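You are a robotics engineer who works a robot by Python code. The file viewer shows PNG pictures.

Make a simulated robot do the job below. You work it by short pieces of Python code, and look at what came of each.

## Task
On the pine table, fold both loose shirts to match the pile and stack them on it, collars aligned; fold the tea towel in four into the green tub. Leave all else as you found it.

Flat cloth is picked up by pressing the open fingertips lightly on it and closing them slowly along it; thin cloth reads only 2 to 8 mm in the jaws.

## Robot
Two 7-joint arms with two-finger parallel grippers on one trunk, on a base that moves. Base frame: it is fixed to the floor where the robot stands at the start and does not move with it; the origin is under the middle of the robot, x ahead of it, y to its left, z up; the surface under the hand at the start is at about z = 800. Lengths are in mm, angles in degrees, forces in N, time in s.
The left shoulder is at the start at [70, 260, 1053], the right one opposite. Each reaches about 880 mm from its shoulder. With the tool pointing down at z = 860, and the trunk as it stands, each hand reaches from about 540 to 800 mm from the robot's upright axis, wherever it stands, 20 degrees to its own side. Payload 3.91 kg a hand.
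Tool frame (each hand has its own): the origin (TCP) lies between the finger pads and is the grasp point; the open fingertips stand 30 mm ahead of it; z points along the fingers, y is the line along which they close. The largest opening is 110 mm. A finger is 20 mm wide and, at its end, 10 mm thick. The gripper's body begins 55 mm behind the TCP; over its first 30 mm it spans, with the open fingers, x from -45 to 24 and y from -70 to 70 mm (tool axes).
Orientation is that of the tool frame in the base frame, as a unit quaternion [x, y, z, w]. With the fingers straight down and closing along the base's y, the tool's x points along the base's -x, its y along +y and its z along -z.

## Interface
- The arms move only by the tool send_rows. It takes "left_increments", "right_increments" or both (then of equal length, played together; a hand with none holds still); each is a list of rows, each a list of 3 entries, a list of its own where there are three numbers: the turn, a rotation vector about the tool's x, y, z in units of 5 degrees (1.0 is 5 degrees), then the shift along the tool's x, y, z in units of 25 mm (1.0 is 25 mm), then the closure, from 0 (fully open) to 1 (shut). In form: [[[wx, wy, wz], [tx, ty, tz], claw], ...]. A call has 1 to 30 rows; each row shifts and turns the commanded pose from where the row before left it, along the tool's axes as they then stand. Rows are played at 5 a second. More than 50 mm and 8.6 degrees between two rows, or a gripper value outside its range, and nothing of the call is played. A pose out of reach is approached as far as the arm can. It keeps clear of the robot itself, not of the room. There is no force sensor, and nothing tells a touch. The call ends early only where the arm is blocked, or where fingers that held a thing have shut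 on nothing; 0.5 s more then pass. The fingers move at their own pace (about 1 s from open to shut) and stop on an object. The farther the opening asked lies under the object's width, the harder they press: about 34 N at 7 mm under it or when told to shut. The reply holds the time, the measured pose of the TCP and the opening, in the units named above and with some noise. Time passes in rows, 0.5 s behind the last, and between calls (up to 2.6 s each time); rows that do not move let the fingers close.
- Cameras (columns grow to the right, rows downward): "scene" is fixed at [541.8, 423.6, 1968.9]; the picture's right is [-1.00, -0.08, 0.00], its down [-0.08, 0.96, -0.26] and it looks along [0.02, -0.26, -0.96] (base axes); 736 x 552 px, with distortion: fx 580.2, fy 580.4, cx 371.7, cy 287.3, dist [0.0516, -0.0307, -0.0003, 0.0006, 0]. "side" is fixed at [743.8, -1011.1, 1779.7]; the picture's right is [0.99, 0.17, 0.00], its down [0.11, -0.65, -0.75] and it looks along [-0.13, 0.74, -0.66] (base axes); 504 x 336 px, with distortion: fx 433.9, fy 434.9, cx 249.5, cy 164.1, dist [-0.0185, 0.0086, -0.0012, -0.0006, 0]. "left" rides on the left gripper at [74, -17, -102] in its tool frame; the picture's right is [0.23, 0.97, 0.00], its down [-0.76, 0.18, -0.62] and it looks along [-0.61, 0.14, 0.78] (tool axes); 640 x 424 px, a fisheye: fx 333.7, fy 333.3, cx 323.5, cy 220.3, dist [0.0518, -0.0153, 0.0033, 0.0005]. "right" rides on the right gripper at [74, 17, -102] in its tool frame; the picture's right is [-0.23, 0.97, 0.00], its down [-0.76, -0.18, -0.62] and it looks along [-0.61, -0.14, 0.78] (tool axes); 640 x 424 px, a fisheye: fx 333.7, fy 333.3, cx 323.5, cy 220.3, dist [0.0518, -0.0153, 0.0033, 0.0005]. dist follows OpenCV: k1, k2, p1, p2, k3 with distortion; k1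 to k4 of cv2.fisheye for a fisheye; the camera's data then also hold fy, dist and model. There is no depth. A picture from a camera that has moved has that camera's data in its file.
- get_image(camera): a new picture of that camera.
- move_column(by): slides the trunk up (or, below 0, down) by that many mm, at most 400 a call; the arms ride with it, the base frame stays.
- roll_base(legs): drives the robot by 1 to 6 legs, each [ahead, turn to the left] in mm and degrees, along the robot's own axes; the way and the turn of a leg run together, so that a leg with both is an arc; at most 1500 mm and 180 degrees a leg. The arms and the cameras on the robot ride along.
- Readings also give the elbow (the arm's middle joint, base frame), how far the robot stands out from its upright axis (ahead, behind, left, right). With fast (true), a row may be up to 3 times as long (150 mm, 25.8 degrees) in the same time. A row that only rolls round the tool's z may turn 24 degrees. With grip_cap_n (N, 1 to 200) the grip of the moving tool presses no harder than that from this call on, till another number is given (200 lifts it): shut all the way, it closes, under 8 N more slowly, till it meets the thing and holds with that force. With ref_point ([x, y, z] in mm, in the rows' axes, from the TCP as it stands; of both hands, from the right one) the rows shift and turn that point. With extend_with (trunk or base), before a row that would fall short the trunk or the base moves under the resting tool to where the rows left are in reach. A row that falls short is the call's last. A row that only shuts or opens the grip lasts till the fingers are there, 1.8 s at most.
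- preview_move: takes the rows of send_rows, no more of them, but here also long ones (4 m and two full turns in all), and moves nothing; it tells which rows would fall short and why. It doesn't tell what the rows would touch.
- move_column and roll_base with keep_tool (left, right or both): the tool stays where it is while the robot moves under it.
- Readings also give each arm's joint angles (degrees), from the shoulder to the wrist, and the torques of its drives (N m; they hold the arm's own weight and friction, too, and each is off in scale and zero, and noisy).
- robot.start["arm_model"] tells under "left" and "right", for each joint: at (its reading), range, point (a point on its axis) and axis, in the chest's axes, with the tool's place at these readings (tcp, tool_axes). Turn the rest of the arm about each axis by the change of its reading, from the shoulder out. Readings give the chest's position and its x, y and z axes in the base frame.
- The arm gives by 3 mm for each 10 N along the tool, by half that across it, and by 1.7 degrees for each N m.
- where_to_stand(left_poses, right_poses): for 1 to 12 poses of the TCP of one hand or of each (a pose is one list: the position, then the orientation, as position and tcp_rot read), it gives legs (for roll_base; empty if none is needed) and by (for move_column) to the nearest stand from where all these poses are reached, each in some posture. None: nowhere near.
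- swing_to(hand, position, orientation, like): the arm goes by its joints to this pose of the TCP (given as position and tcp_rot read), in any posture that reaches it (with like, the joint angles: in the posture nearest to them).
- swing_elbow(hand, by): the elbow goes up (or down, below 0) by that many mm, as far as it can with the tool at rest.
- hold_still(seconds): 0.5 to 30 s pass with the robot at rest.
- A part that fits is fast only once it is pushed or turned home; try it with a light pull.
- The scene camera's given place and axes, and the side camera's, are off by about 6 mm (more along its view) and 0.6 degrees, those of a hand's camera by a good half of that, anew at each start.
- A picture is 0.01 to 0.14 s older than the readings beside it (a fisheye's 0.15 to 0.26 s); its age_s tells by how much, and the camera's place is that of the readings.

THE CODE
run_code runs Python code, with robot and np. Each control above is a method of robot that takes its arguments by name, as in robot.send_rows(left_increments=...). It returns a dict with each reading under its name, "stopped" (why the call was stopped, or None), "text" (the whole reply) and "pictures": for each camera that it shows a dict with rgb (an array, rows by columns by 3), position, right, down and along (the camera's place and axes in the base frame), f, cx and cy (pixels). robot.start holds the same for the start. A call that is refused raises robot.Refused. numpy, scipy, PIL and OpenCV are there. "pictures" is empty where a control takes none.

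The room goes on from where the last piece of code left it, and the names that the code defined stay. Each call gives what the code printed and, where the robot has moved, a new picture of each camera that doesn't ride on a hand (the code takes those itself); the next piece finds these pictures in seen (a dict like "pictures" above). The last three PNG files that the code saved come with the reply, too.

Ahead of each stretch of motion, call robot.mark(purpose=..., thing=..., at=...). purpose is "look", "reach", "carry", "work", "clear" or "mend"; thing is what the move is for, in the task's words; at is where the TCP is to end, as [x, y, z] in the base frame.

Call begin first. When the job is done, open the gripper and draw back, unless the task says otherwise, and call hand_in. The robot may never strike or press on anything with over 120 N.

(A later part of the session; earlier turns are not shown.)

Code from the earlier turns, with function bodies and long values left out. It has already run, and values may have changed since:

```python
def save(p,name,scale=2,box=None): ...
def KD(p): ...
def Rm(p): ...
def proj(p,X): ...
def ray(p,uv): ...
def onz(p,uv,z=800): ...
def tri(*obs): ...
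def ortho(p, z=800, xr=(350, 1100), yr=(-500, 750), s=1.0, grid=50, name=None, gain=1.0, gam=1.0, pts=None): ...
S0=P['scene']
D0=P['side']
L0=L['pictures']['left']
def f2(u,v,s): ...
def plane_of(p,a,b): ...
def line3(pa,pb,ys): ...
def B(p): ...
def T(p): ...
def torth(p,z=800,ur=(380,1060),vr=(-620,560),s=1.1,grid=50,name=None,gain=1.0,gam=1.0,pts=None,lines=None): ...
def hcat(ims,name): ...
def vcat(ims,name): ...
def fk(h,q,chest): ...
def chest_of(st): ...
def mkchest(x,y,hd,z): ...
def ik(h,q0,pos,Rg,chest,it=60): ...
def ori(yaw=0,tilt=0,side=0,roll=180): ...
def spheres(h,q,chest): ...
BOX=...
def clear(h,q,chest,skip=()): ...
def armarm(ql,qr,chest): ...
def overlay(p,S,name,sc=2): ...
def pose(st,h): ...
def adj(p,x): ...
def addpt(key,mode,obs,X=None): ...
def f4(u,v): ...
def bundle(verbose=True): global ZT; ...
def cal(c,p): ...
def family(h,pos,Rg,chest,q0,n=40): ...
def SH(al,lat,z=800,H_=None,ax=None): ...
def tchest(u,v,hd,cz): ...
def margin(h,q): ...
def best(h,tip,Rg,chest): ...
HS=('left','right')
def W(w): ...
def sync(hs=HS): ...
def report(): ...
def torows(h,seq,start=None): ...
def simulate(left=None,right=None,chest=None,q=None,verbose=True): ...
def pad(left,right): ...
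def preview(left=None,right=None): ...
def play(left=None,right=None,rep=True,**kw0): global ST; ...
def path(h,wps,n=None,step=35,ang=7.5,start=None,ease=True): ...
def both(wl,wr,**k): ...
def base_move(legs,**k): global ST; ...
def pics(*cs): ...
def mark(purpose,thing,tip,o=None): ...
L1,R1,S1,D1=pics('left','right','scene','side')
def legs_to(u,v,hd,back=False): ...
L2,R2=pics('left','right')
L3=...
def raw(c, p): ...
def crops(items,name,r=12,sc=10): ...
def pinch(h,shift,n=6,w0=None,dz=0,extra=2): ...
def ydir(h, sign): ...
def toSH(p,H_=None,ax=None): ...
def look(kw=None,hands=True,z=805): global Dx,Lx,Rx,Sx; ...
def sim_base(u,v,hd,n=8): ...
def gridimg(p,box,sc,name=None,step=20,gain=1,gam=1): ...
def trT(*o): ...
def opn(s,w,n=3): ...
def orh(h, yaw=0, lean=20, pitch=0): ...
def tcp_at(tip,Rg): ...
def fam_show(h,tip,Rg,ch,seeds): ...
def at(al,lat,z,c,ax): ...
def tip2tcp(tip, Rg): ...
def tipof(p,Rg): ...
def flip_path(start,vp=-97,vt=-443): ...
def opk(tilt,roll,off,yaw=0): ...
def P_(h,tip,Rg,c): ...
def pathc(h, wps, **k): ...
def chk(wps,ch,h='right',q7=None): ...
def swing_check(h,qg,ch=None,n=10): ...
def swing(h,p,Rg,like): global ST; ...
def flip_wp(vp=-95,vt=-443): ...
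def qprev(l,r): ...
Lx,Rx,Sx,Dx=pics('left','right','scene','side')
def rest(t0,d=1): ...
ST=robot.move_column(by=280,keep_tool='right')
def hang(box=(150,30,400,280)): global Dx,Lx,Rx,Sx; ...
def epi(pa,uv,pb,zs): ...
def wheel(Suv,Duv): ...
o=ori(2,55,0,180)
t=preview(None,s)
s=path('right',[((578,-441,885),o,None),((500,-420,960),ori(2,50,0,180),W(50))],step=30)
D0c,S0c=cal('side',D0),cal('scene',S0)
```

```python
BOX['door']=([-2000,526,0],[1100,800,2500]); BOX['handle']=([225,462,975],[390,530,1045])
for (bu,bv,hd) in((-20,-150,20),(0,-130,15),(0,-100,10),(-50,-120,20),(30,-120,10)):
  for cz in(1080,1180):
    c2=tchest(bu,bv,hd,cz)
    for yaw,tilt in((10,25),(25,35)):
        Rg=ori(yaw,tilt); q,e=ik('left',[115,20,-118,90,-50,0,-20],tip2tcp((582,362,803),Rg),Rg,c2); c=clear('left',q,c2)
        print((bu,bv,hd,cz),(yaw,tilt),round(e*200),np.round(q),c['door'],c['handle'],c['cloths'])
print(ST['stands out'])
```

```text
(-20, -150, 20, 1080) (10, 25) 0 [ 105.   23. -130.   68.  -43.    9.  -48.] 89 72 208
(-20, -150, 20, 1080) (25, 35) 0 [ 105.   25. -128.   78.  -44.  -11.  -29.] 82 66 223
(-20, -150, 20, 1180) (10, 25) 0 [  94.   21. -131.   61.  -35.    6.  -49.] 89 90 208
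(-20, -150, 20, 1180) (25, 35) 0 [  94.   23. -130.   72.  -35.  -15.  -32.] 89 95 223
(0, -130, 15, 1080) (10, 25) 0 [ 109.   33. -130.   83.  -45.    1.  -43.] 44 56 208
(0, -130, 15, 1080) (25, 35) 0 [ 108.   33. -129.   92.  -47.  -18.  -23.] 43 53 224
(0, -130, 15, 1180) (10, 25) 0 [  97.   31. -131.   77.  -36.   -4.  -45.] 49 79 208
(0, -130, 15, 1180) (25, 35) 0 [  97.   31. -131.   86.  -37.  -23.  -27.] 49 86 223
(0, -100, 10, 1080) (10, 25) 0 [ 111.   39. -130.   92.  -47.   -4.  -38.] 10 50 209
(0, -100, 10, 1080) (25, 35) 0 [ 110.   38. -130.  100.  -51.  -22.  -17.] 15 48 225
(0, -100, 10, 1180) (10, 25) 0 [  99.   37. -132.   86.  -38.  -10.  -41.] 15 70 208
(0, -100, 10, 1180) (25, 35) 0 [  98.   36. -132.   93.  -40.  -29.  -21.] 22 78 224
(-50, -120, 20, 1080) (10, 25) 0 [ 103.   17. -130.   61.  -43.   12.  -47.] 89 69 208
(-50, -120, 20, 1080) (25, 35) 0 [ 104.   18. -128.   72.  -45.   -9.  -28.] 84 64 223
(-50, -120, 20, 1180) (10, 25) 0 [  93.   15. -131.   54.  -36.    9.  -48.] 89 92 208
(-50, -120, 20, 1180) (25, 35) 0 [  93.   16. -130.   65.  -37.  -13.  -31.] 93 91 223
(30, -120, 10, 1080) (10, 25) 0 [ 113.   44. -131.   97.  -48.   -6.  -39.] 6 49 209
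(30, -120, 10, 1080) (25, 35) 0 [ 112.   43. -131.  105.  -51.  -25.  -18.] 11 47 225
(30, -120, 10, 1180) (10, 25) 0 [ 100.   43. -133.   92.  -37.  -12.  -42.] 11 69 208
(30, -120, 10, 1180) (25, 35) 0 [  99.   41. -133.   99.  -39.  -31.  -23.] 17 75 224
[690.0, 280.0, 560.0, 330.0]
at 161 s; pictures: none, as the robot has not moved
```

```python
ch=chest_of(ST); Rg=ori(10,25); p=tip2tcp((330,-370,1130),Rg)
qg,e=ik('right',[105,25,-110,110,-50,0,0],p,Rg,ch); print(qg,e); swing_check('right',qg)
```

```text
[ 120.3   33.1 -116.9  128.5  -64.5  -10.9   -6.3] 1.3347870344769407e-05
0.0 [ 507.1 -419.7  969.7] tab 193 shelf 276 aa 393
0.1 [ 567.5 -346.9 1145.1] tab 310 shelf 182 aa 352
0.2 [ 561.9 -253.4 1294.5] tab 305 shelf 244 aa 253
0.3 [ 509.1 -155.3 1390.9] tab 315 shelf 317 aa 187
0.4 [ 436.6  -71.2 1422.7] tab 344 shelf 379 aa 150
0.5 [ 371.7  -17.9 1396.3] tab 386 shelf 426 aa 108
0.6 [ 331.8   -7.4 1331.5] tab 438 shelf 427 aa 79
0.7 [ 321.   -44.3 1254.4] tab 462 shelf 406 aa 103
0.8 [ 330.  -124.9 1188.3] tab 416 shelf 389 aa 165
0.9 [ 341.8 -238.3 1147.3] tab 399 shelf 382 aa 243
1.0 [ 338.9 -368.4 1134.2] tab 412 shelf 391 aa 345
at 161 s; pictures: none, as the robot has not moved
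```

```python
Rg=ori(10,30); p=tip2tcp((345,-380,1090),Rg)
qg,e=ik('right',[95,28,-105,115,-50,-20,0],p,Rg,ch); print(qg,e)
mark('reach','black shirt',(345,-380,1090),(10,30))
try:
    swing('right',p,Rg,qg)
except robot.Refused as ex: print('refused',ex)
```

```text
[ 109.6   36.8 -112.3  128.6  -67.5  -23.7   -9.7] 3.5566414075465754e-05
left tip [ 355.3   55.6 1180.9] err [-0.3 -0.3  1. ] w 30.7 q [ 118.   40. -112.   99.  -59.   33.   66.] {'shelf': 351, 'cloths': 323, 'tub': 504, 'wall': 593, 'table': 451, 'door': 129, 'handle': 346}
right tip [ 345.1 -380.3 1090. ] err [ 0.1 -0.4  0. ] w 50.4 q [ 111.   36. -114.  129.  -66.  -24.  -10.] {'shelf': 399, 'cloths': 379, 'tub': 383, 'wall': 653, 'table': 368, 'door': 833, 'handle': 780}
base [-186.7 -171.8] 1.4 chest z 1332.7 aa 361 t 166.1 stopped None
at 166 s; pictures: scene, side
```

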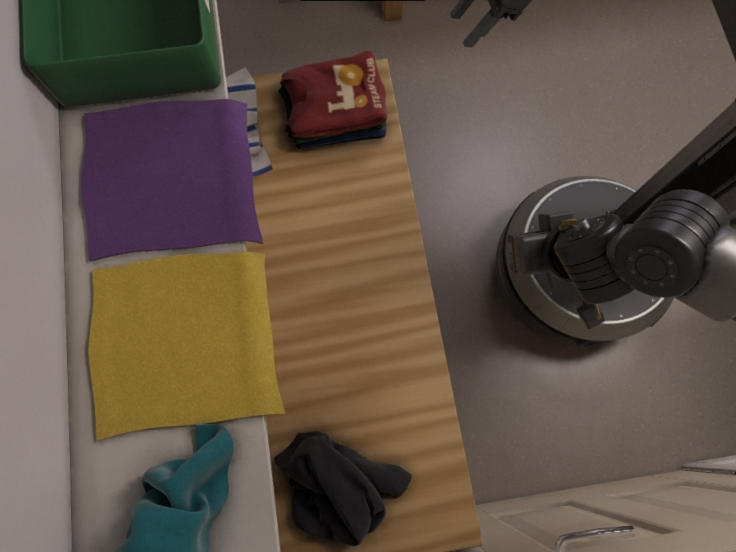

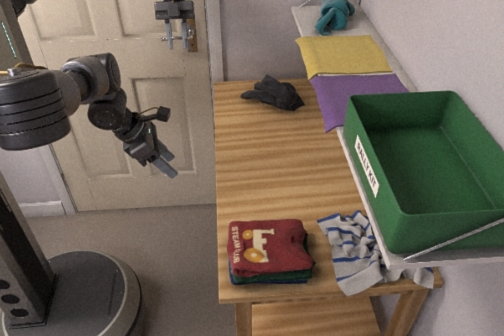

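```python
ST=robot.move_column(by=-170); sync(); report()
sim_base(-20,-142,19)
mark('reach','black shirt',(545,350,920),(15,35))
base_move([[170,17.5]])
a=path('left',[((480,320,975),ori(55,5,0),W(50)),((560,358,920),ori(15,35),W(70))]); simulate(a); t=preview(a)
if t=='every row is in reach':
    play(a); Lx,Sx,Dx=pics('left','scene','side'); gridimg(Lx,(60,0,560,300),2.7,'a.png',gain=2.2,gam=.9)
```

```text
left tip [ 355.1   55.4 1011.4] err [0. 0. 0.] w 30.7 q [ 118.   40. -112.   99.  -59.   32.   66.] {'shelf': 319, 'cloths': 289, 'tub': 502, 'wall': 593, 'table': 282, 'door': 129, 'handle': 220}
right tip [ 345.  -380.   920.4] err [0. 0. 0.] w 50.4 q [ 111.   36. -115.  128.  -65.  -24.  -10.] {'shelf': 379, 'cloths': 359, 'tub': 385, 'wall': 653, 'table': 216, 'door': 832, 'handle': 768}
base [-186.7 -171.8] 1.4 chest z 1164.1 aa 360 t 169.0 stopped None
base sweep {'ldoor': 20}
left tip [ 428.9  236.8 1011.3] err [0. 0. 0.] w 30.7 q [ 118.   40. -112.   99.  -59.   32.   66.] {'shelf': 255, 'cloths': 229, 'tub': 630, 'wall': 529, 'table': 279, 'door': 21, 'handle': 108}
right tip [ 550.5 -181.   920. ] err [0. 0. 0.] w 50.4 q [ 111.   36. -115.  129.  -65.  -24.  -10.] {'shelf': 170, 'cloths': 140, 'tub': 195, 'wall': 444, 'table': 174, 'door': 653, 'handle': 596}
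base [ -17.  -140.4] 19.0 chest z 1164.1 aa 360 t 171.2 stopped None
n 18 {'l.door': (27, 0), 'l.marg': (5, 16)} {'left': array([ 117.,   27., -142.,   91.,  -32.,   -7.,  -30.]), 'right': array([ 111.,   36., -115.,  129.,  -65.,  -24.,  -10.])}
preview: every row is in reach
left tip [560.2 358.6 919.4] err [ 0.3  0.7 -0.6] w 68.6 q [ 109.   34. -124.   89.  -45.  -11.  -39.] {'shelf': 186, 'cloths': 209, 'tub': 642, 'wall': 459, 'table': 168, 'door': 39, 'handle': 87}
right tip [ 550.8 -180.9  919.7] err [ 0.3  0.1 -0.3] w 50.4 q [ 111.   36. -115.  129.  -65.  -24.  -10.] {'shelf': 170, 'cloths': 140, 'tub': 195, 'wall': 444, 'table': 174, 'door': 653, 'handle': 596}
base [ -17.  -140.4] 19.0 chest z 1164.2 aa 390 t 175.4 stopped None
at 175 s; pictures: scene, side, a.png
```

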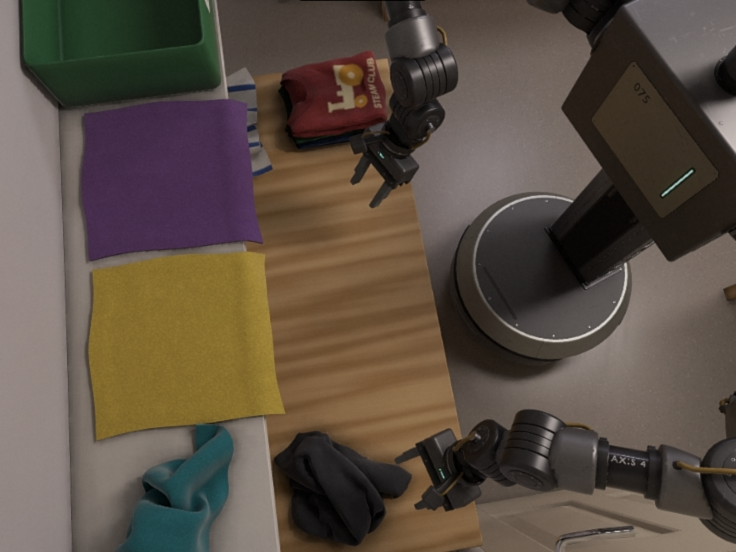

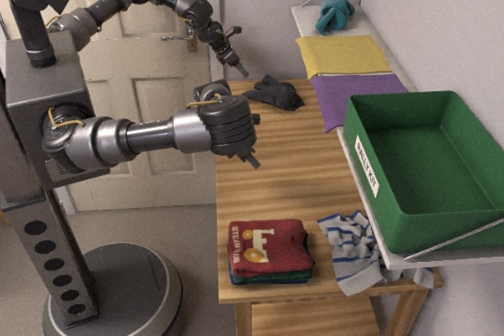

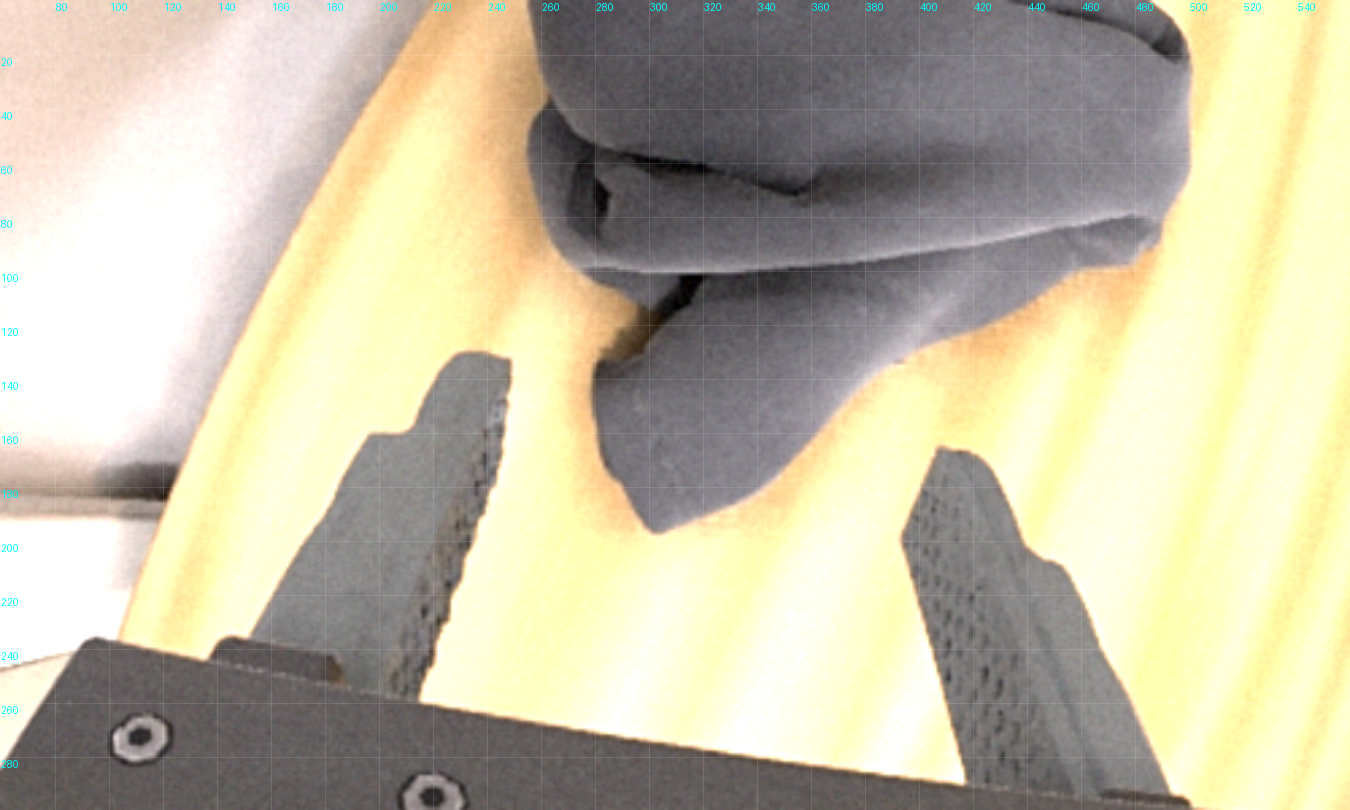

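```python
print(T(onz(Lx,[(302,196),(280,136),(345,176)],812)))
def safe(a,b=None,q=None,lim=15):
    ch=chest_of(ST); q={h:np.array(ST[h+'_joint angles']) for h in HS}; a,b=pad(a,b); seqs={'left':a,'right':b}; worst={}
    for i in range(max(len(s) for s in(a,b) if s)):
        for h in HS:
            if not seqs[h]: continue
            q[h],e=ik(h,q[h],seqs[h][i][0],seqs[h][i][1],ch); c=clear(h,q[h],ch)
            for k,v in c.items(): worst[h[0]+'.'+k]=min(worst.get(h[0]+'.'+k,(1e9,0)),(v,i))
            worst[h[0]+'.marg']=min(worst.get(h[0]+'.marg',(1e9,0)),(round(margin(h,q[h]).min()),i))
        worst['aa']=min(worst.get('aa',(1e9,0)),(armarm(q['left'],q['right'],ch),i))
    print('n',i+1,{k:v for k,v in worst.items() if v[0]<50},{h:np.round(q[h]) for h in HS if seqs[h]})
    ok=all(v[0]>=(lim if not k.endswith('table') else 0) for k,v in worst.items() if not k.endswith('marg') and k!='aa') and worst['aa'][0]>0
    return (preview(a,b)=='every row is in reach') and ok
o=ori(12,22)
a=path('left',[((574,362,850),o,W(66)),((575,362,812),o,W(66))],step=25); a+=path('left',[((575,362,801),o,None)],n=3,start=a[-1])
if safe(a):
    mark('reach','black shirt',(575,362,801),(12,22)); play(a,rep=False); play(pinch('left',(0,0),n=7))
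    Lx,=pics('left'); gridimg(Lx,(60,0,560,300),2.2,'a.png',gain=2.2,gam=.9)
```

```text
[[553.4 357.6 812. ]
 [588.5 393.3 812. ]
 [582.4 333.7 812. ]]
n 9 {'l.door': (46, 0), 'l.marg': (20, 4)} {'left': array([  95.,   23., -127.,   64.,  -42.,    5.,  -49.])}
preview: every row is in reach
left tip [575.1 361.9 800.3] err [ 0.2 -0.1 -0.7] w 5.5 q [  94.   24. -123.   64.  -45.    3.  -51.] {'shelf': 185, 'cloths': 204, 'tub': 662, 'wall': 407, 'table': 60, 'door': 81, 'handle': 79}
right tip [ 550.8 -180.5  919.6] err [ 0.3  0.4 -0.4] w 50.4 q [ 111.   36. -115.  129.  -65.  -24.  -10.] {'shelf': 170, 'cloths': 140, 'tub': 195, 'wall': 443, 'table': 173, 'door': 653, 'handle': 595}
base [ -17.  -140.4] 19.0 chest z 1163.4 aa 400 t 186.1 stopped None
at 186 s; pictures: scene, side, a.png
```

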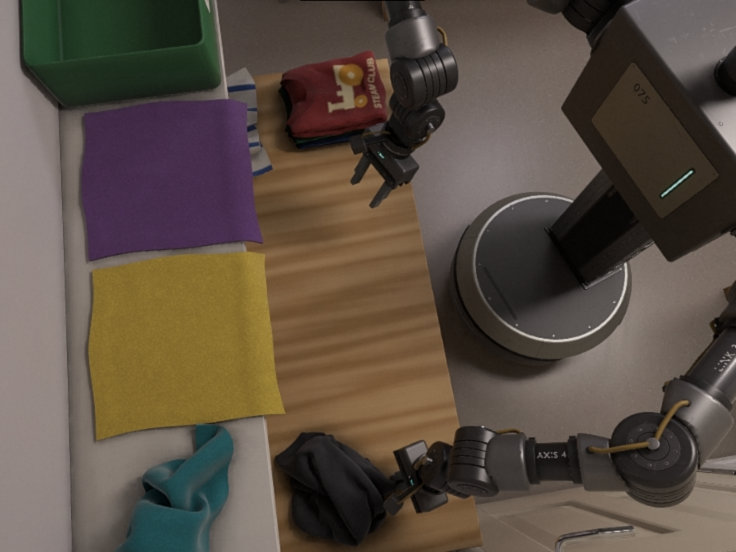

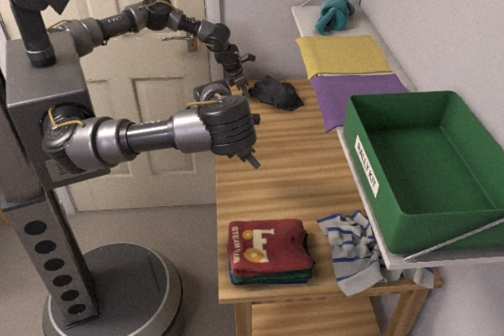

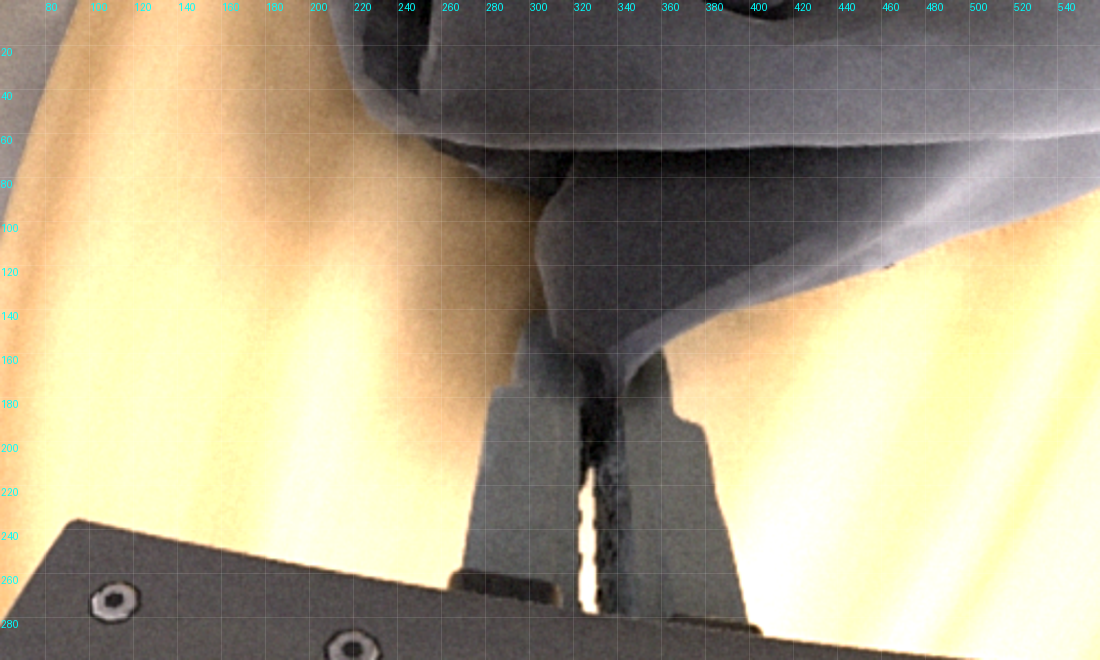

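```python
a=path('left',[((572,340,900),ori(10,25),1),((565,240,1100),ori(5,35),1),((560,120,1300),ori(0,48),1),((560,70,1380),ori(-3,52),1)],step=40)
b=path('right',[((500,-240,1000),ori(50,75,0),W(50))],n=len(a))
if safe(a,b):
    mark('carry','black shirt',(560,70,1380),(0,52)); play(a,b)
def hang2(sb=(230,130,480,420),db=(170,0,360,200),g=2.4):
    global Lx,Rx,Sx,Dx
    Lx,Rx,Sx,Dx=pics('left','right','scene','side')
    hcat([gridimg(Lx,(0,0,640,424),1.1,step=40,gain=g*.8),gridimg(Rx,(0,0,640,424),1.1,step=40,gain=g*.8)],'a.png')
    hcat([gridimg(Sx,sb,2.8,gain=g*1.2),gridimg(Dx,db,4,gain=g*.85)],'b.png')
hang2()
```

```text
n 20 {'l.marg': (17, 17), 'r.marg': (3, 6)} {'left': array([ 146.,    8., -100.,   73.,  -67.,   15.,  -36.]), 'right': array([   7.,   81.,  -28.,  141.,   -0.,  -20., -107.])}
preview: right hand would fall short: row 10, 11, 12, 13, 14, 15, 16, 17, 20 (row 10: joint 3, 4 at its end (1 is at the shoulder); short by 5.0 mm and 2.0 degrees; the last pose is in reach with the trunk moved by 100.0 mm; with extend_with the robot looks for a place from which the rows are in reach)
at 186 s; pictures: scene, side, a.png, b.png
```

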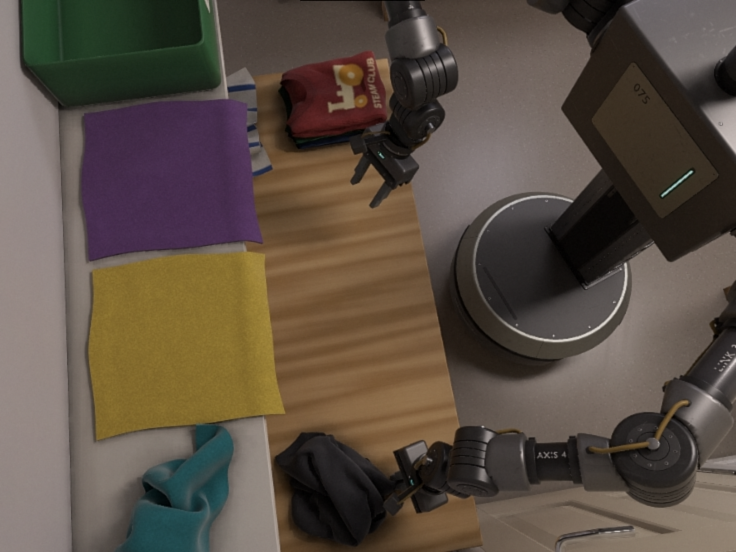

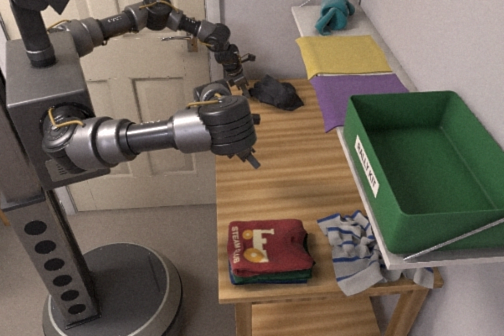

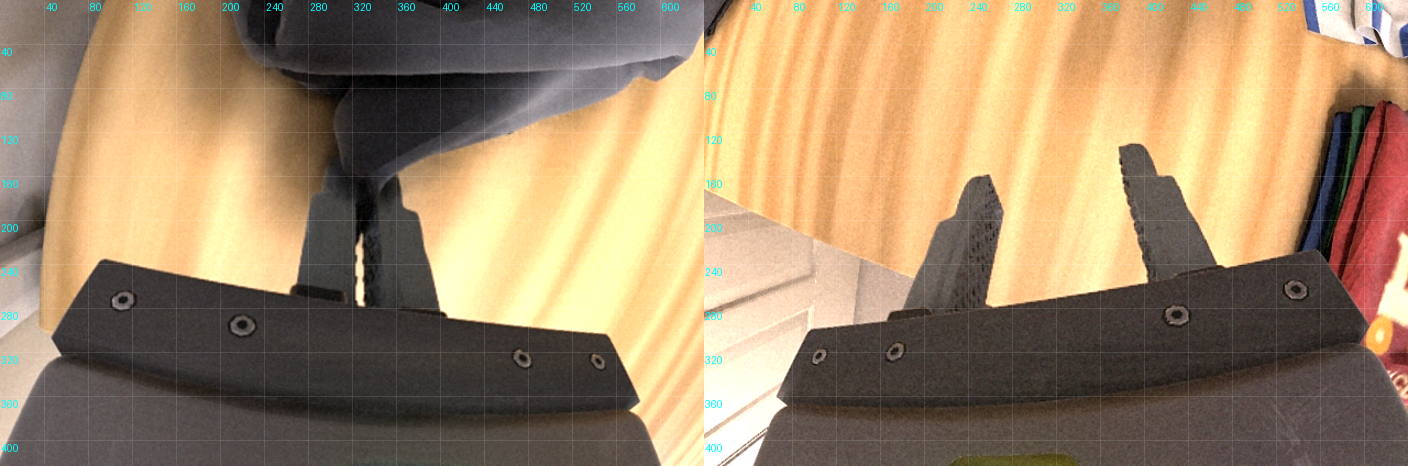

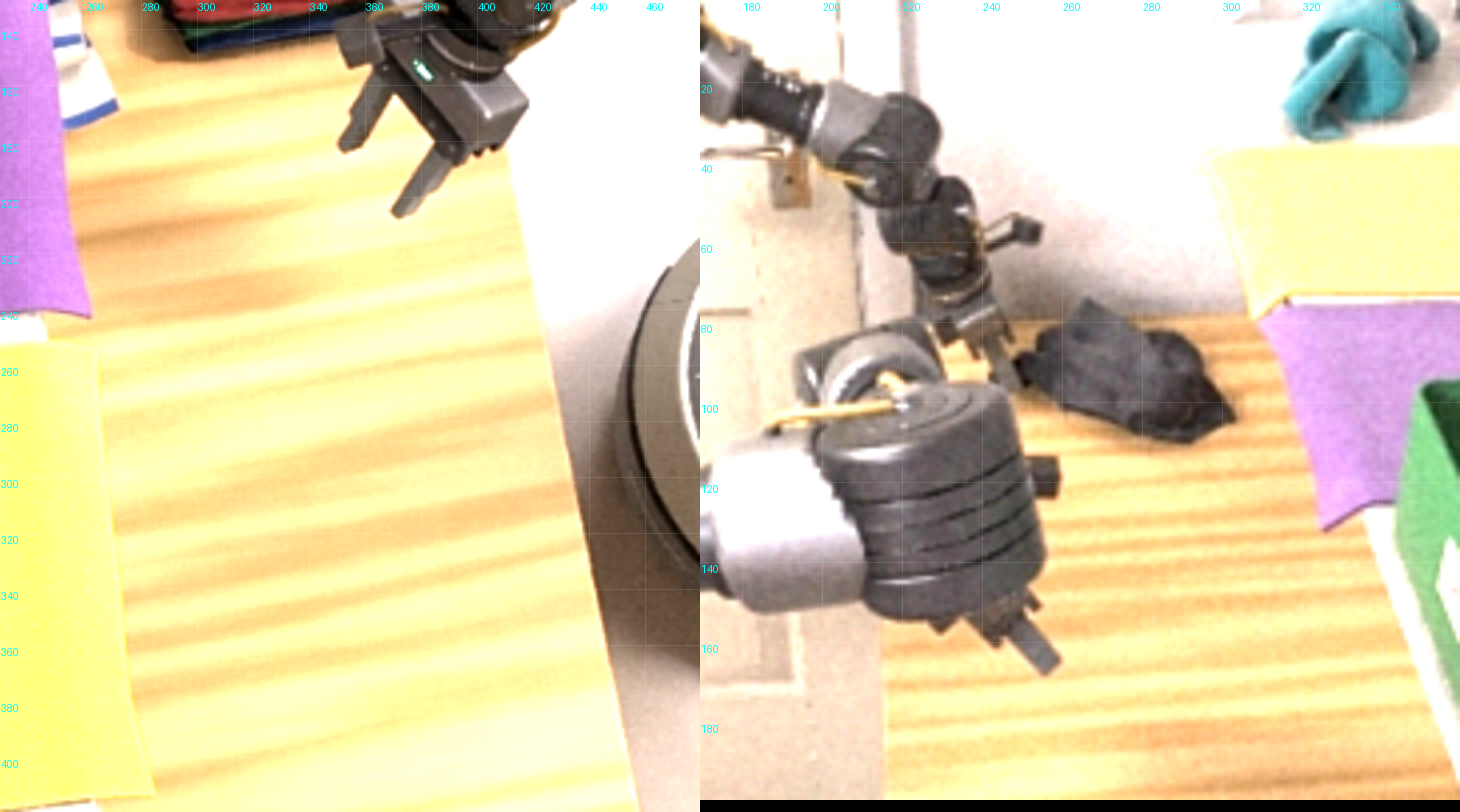

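```python
if safe(a):
    mark('carry','black shirt',(560,70,1380),(0,52)); play(a)
hang2()
```

```text
n 20 {'l.marg': (17, 17)} {'left': array([ 146.,    8., -100.,   73.,  -67.,   15.,  -36.])}
preview: every row is in reach
left tip [ 560.7   70.3 1379.7] err [ 0.7  0.3 -0.2] w 4.9 q [ 146.    8. -100.   73.  -67.   15.  -36.] {'shelf': 339, 'cloths': 320, 'tub': 459, 'wall': 477, 'table': 538, 'door': 226, 'handle': 365}
right tip [ 550.8 -180.9  919.6] err [ 0.3  0.1 -0.4] w 50.4 q [ 111.   36. -115.  129.  -65.  -24.  -10.] {'shelf': 170, 'cloths': 140, 'tub': 195, 'wall': 443, 'table': 173, 'door': 653, 'handle': 596}
base [ -17.  -140.4] 19.0 chest z 1164.0 aa 274 t 191.1 stopped None
at 191 s; pictures: scene, side, a.png, b.png
```

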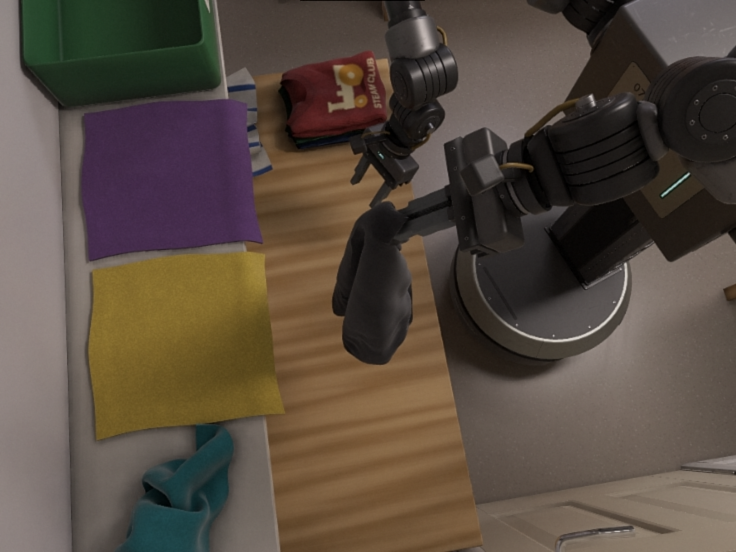

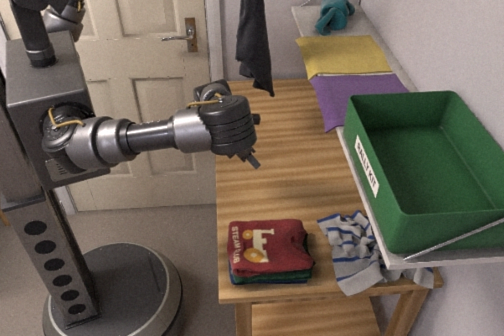

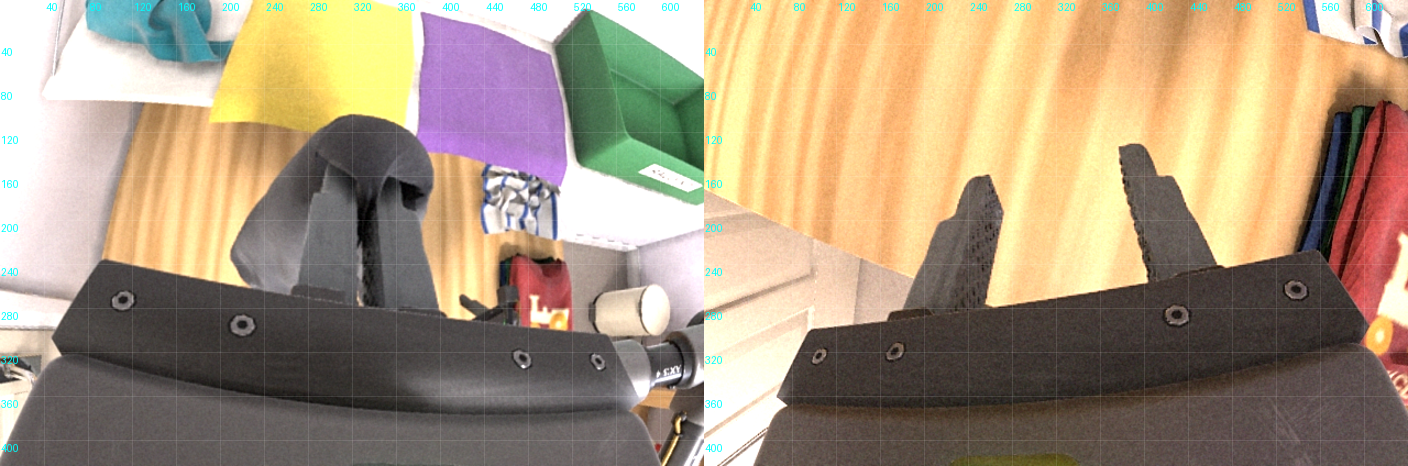

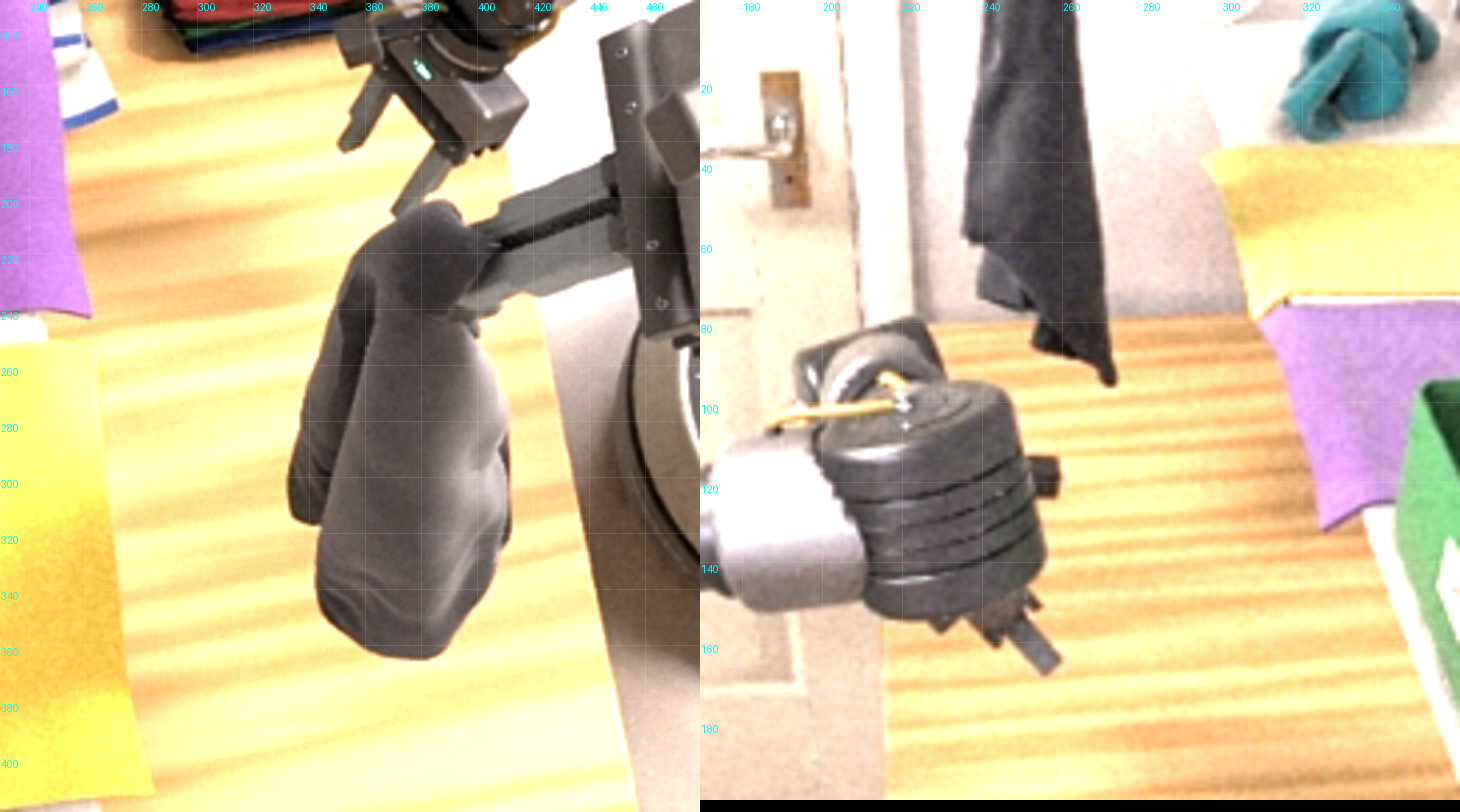

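```python
for uv in((272,96),(250,85),(237,73),(233,58)):
    print(uv,[np.round(T(Dx['position']+ray(Dx,[uv])[0]*((v-T(Dx['position'])[1])/T(ray(Dx,[uv])[0])[1]))) for v in(20,80)])
mark('reach','black shirt',(560,-150,950))
base_move([[0,-17]],keep_tool='left')
b=path('right',[((520,-290,960),ori(35,55,0,90),W(60)),((540,-170,955),ori(68,78,0,0),W(70))]); safe(None,b)
b2=path('right',[((520,-290,960),ori(35,55,0,270),W(60)),((540,-170,955),ori(68,78,0,360),W(70))]); safe(None,b2)
```

```text
(272, 96) [array([ 637.,   20., 1022.]), array([645.,  80., 983.])]
(250, 85) [array([ 567.,   20., 1066.]), array([ 571.,   80., 1029.])]
(237, 73) [array([ 527.,   20., 1110.]), array([ 530.,   80., 1076.])]
(233, 58) [array([ 516.,   20., 1160.]), array([ 518.,   80., 1129.])]
left tip [ 560.9   69.1 1379.7] err [0. 0. 0.] w 4.9 q [ 152.   25. -103.   90.  -78.   11.  -29.] {'shelf': 340, 'cloths': 321, 'tub': 459, 'wall': 477, 'table': 477, 'door': 185, 'handle': 330}
right tip [ 514.6 -345.   919.9] err [0. 0. 0.] w 50.4 q [ 111.   37. -114.  128.  -66.  -24.  -10.] {'shelf': 210, 'cloths': 186, 'tub': 217, 'wall': 483, 'table': 173, 'door': 798, 'handle': 737}
base [ -14.6 -143.6] 2.3 chest z 1163.8 aa 387 t 195.1 stopped None
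n 36 {'r.marg': (2, 22)} {'right': array([ 104.,   -0., -139.,  135.,  -79., -107., -150.])}
preview: right hand would fall short: row 18, 19, 20, 21, 22, 23, 24, 25, 26, 27, 28, 29, 30 (row 18: joint 7 at its end (1 is at the shoulder); short by 11.0 mm and 14.0 degrees; another posture of the arm reaches the last pose; with extend_with the robot looks for a place from which the rows are in reach)
n 26 {'r.marg': (8, 10)} {'right': array([ 73.,  47., -96., 115.,   0.,  -4.,  73.])}
preview: every row is in reach
at 196 s; pictures: scene, side
```

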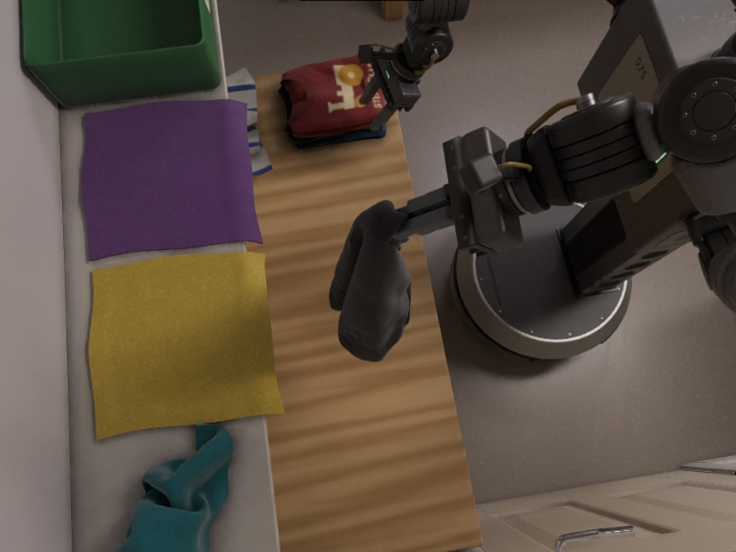

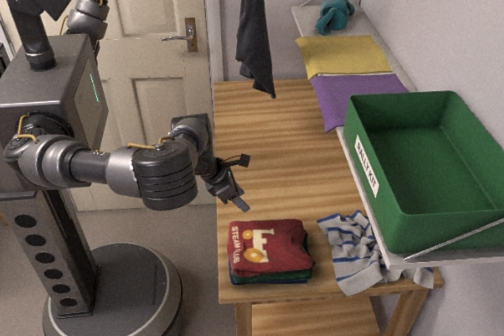

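```python
BOX['pile']=([470,-535,800],[705,-352,878])
b2=path('right',[((525,-290,990),ori(35,55,0,270),W(60)),((540,-170,985),ori(68,80,0,360),W(70))])
if safe(None,b2):
    mark('reach','black shirt',(540,-170,965)); play(None,b2); hang2()
    im=gridimg(Rx,(100,0,540,300),3,gain=2.4,gam=.9); im.rotate(0).save('c.png')
```

```text
n 26 {'r.marg': (7, 11)} {'right': array([ 75.,  48., -95., 116.,   1.,  -4.,  75.])}
preview: every row is in reach
left tip [ 561.6   68.7 1379.5] err [ 0.6 -0.4 -0.2] w 4.9 q [ 152.   25. -103.   90.  -78.   11.  -29.] {'shelf': 339, 'cloths': 320, 'tub': 458, 'wall': 476, 'table': 477, 'door': 185, 'handle': 330, 'pile': 636}
right tip [ 540.8 -169.9  984.6] err [ 0.8  0.1 -0.5] w 68.4 q [ 75.  48. -95. 116.   1.  -4.  75.] {'shelf': 187, 'cloths': 158, 'tub': 205, 'wall': 447, 'table': 117, 'door': 710, 'handle': 661, 'pile': 57}
base [ -14.6 -143.6] 2.3 chest z 1163.6 aa 400 t 201.2 stopped None
at 201 s; pictures: scene, side, a.png, b.png, c.png
```

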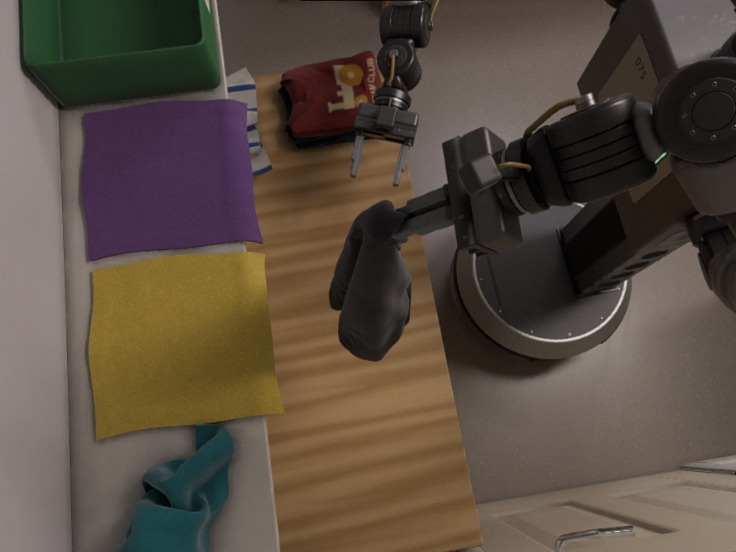

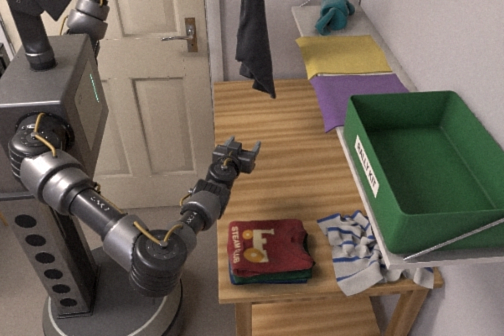

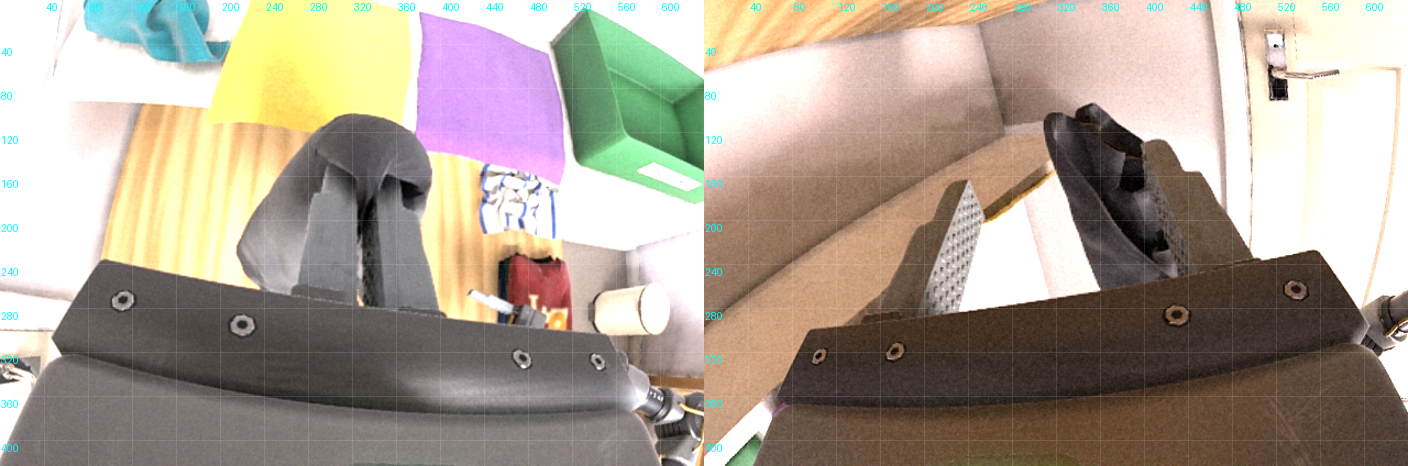

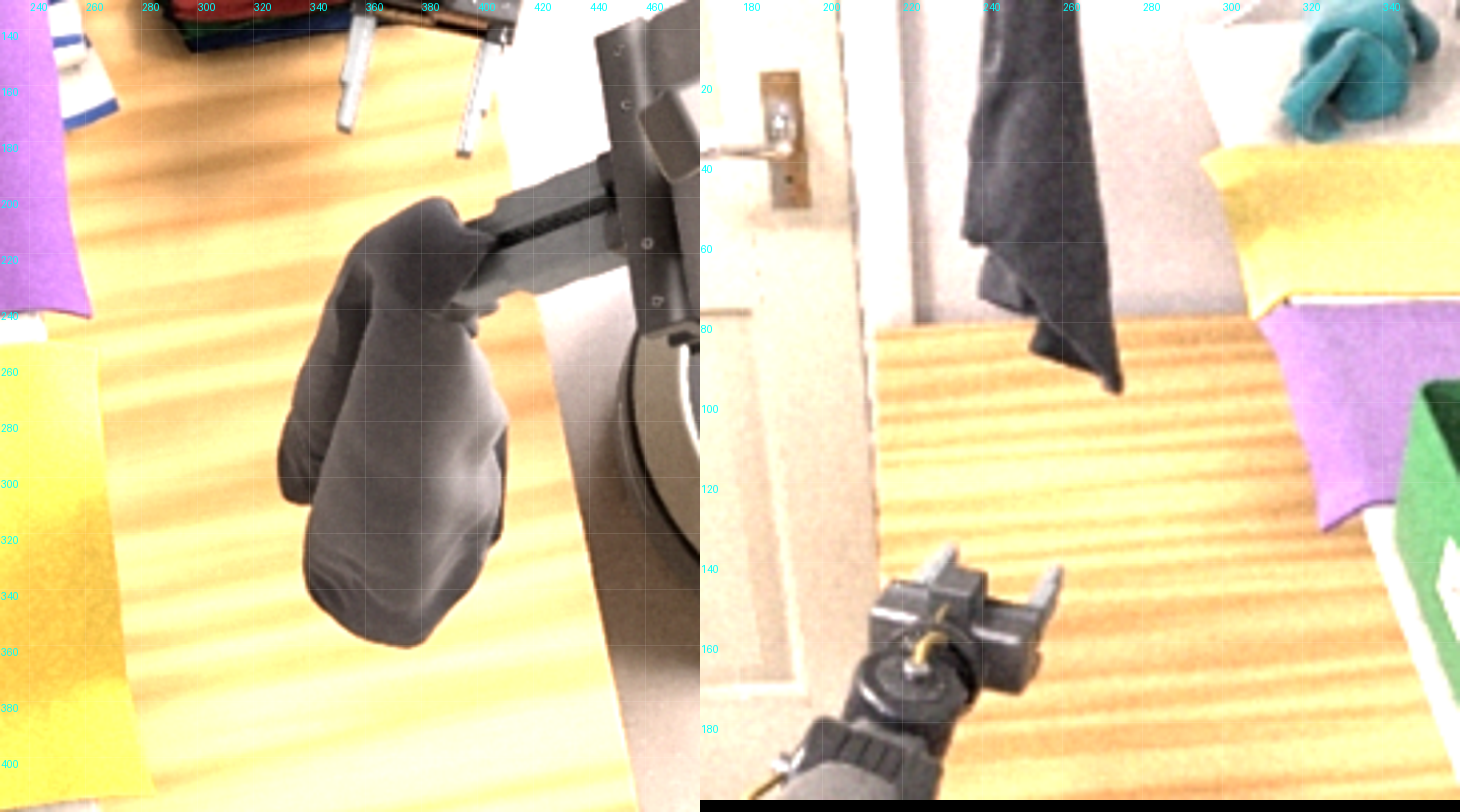

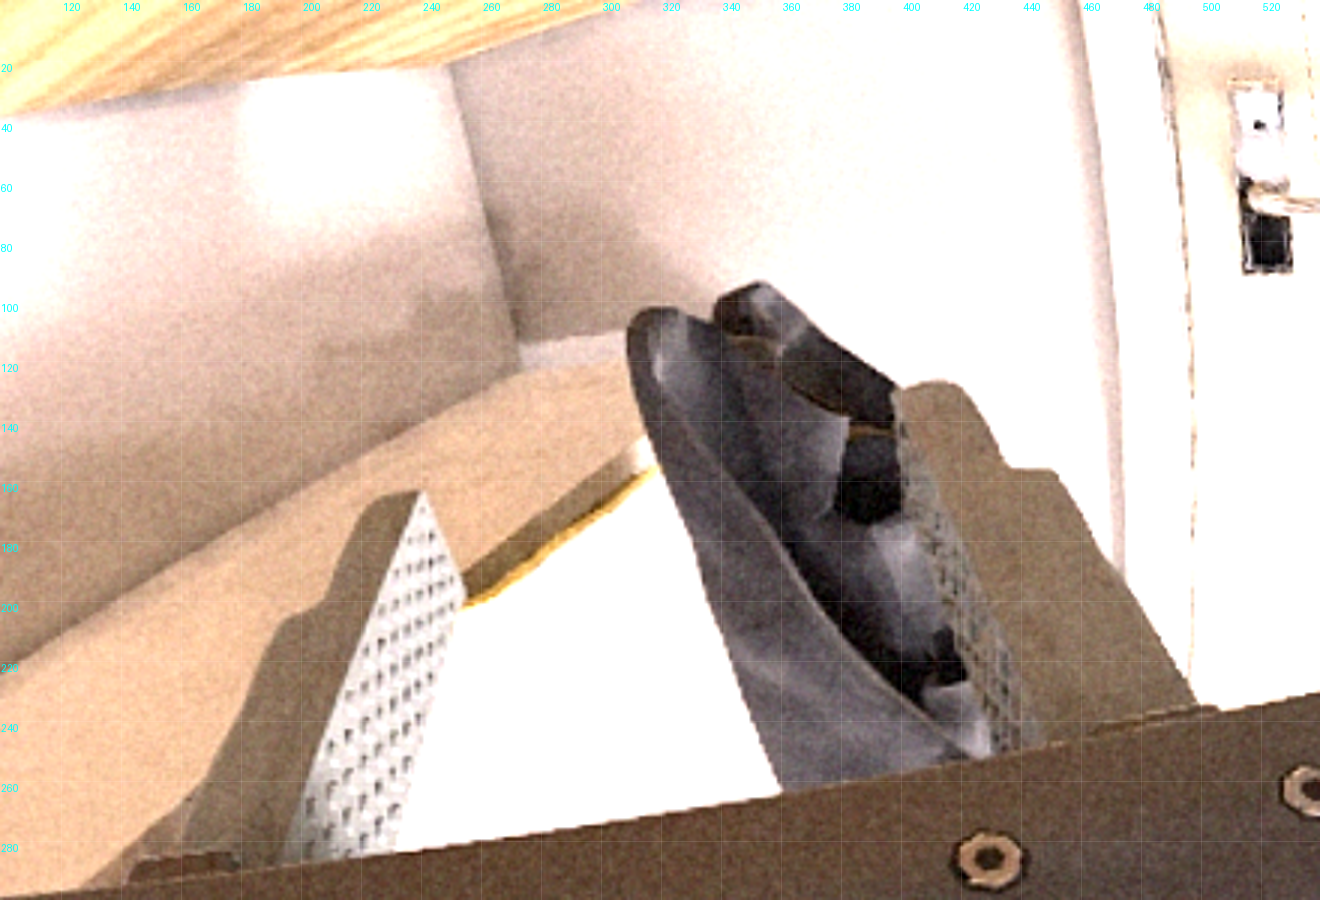

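```python
a=path('left',[((545,110,1235),ori(-3,48),1)],step=30)
if safe(a):
    mark('look','black shirt',(545,110,1235),(0,48)); play(a); hang2()
    gridimg(Rx,(220,0,520,270),4,gain=2.4,gam=.9).rotate(180).save('c.png')
```

```text
n 6 {'l.marg': (7, 0)} {'left': array([ 143.,   37., -104.,  115.,  -75.,    0.,  -16.])}
preview: every row is in reach
left tip [ 544.9  109.8 1234.4] err [ 0.  -0.3 -0.5] w 4.9 q [ 146.   37. -108.  116.  -71.    1.  -16.] {'shelf': 253, 'cloths': 227, 'tub': 457, 'wall': 491, 'table': 467, 'door': 116, 'handle': 297, 'pile': 560}
right tip [ 540.8 -170.   984.7] err [ 0.8 -0.  -0.4] w 68.4 q [ 75.  48. -95. 116.   1.  -4.  75.] {'shelf': 186, 'cloths': 157, 'tub': 204, 'wall': 447, 'table': 117, 'door': 710, 'handle': 661, 'pile': 58}
base [ -14.6 -143.6] 2.3 chest z 1164.0 aa 344 t 202.9 stopped None
at 203 s; pictures: scene, side, a.png, b.png, c.png
```

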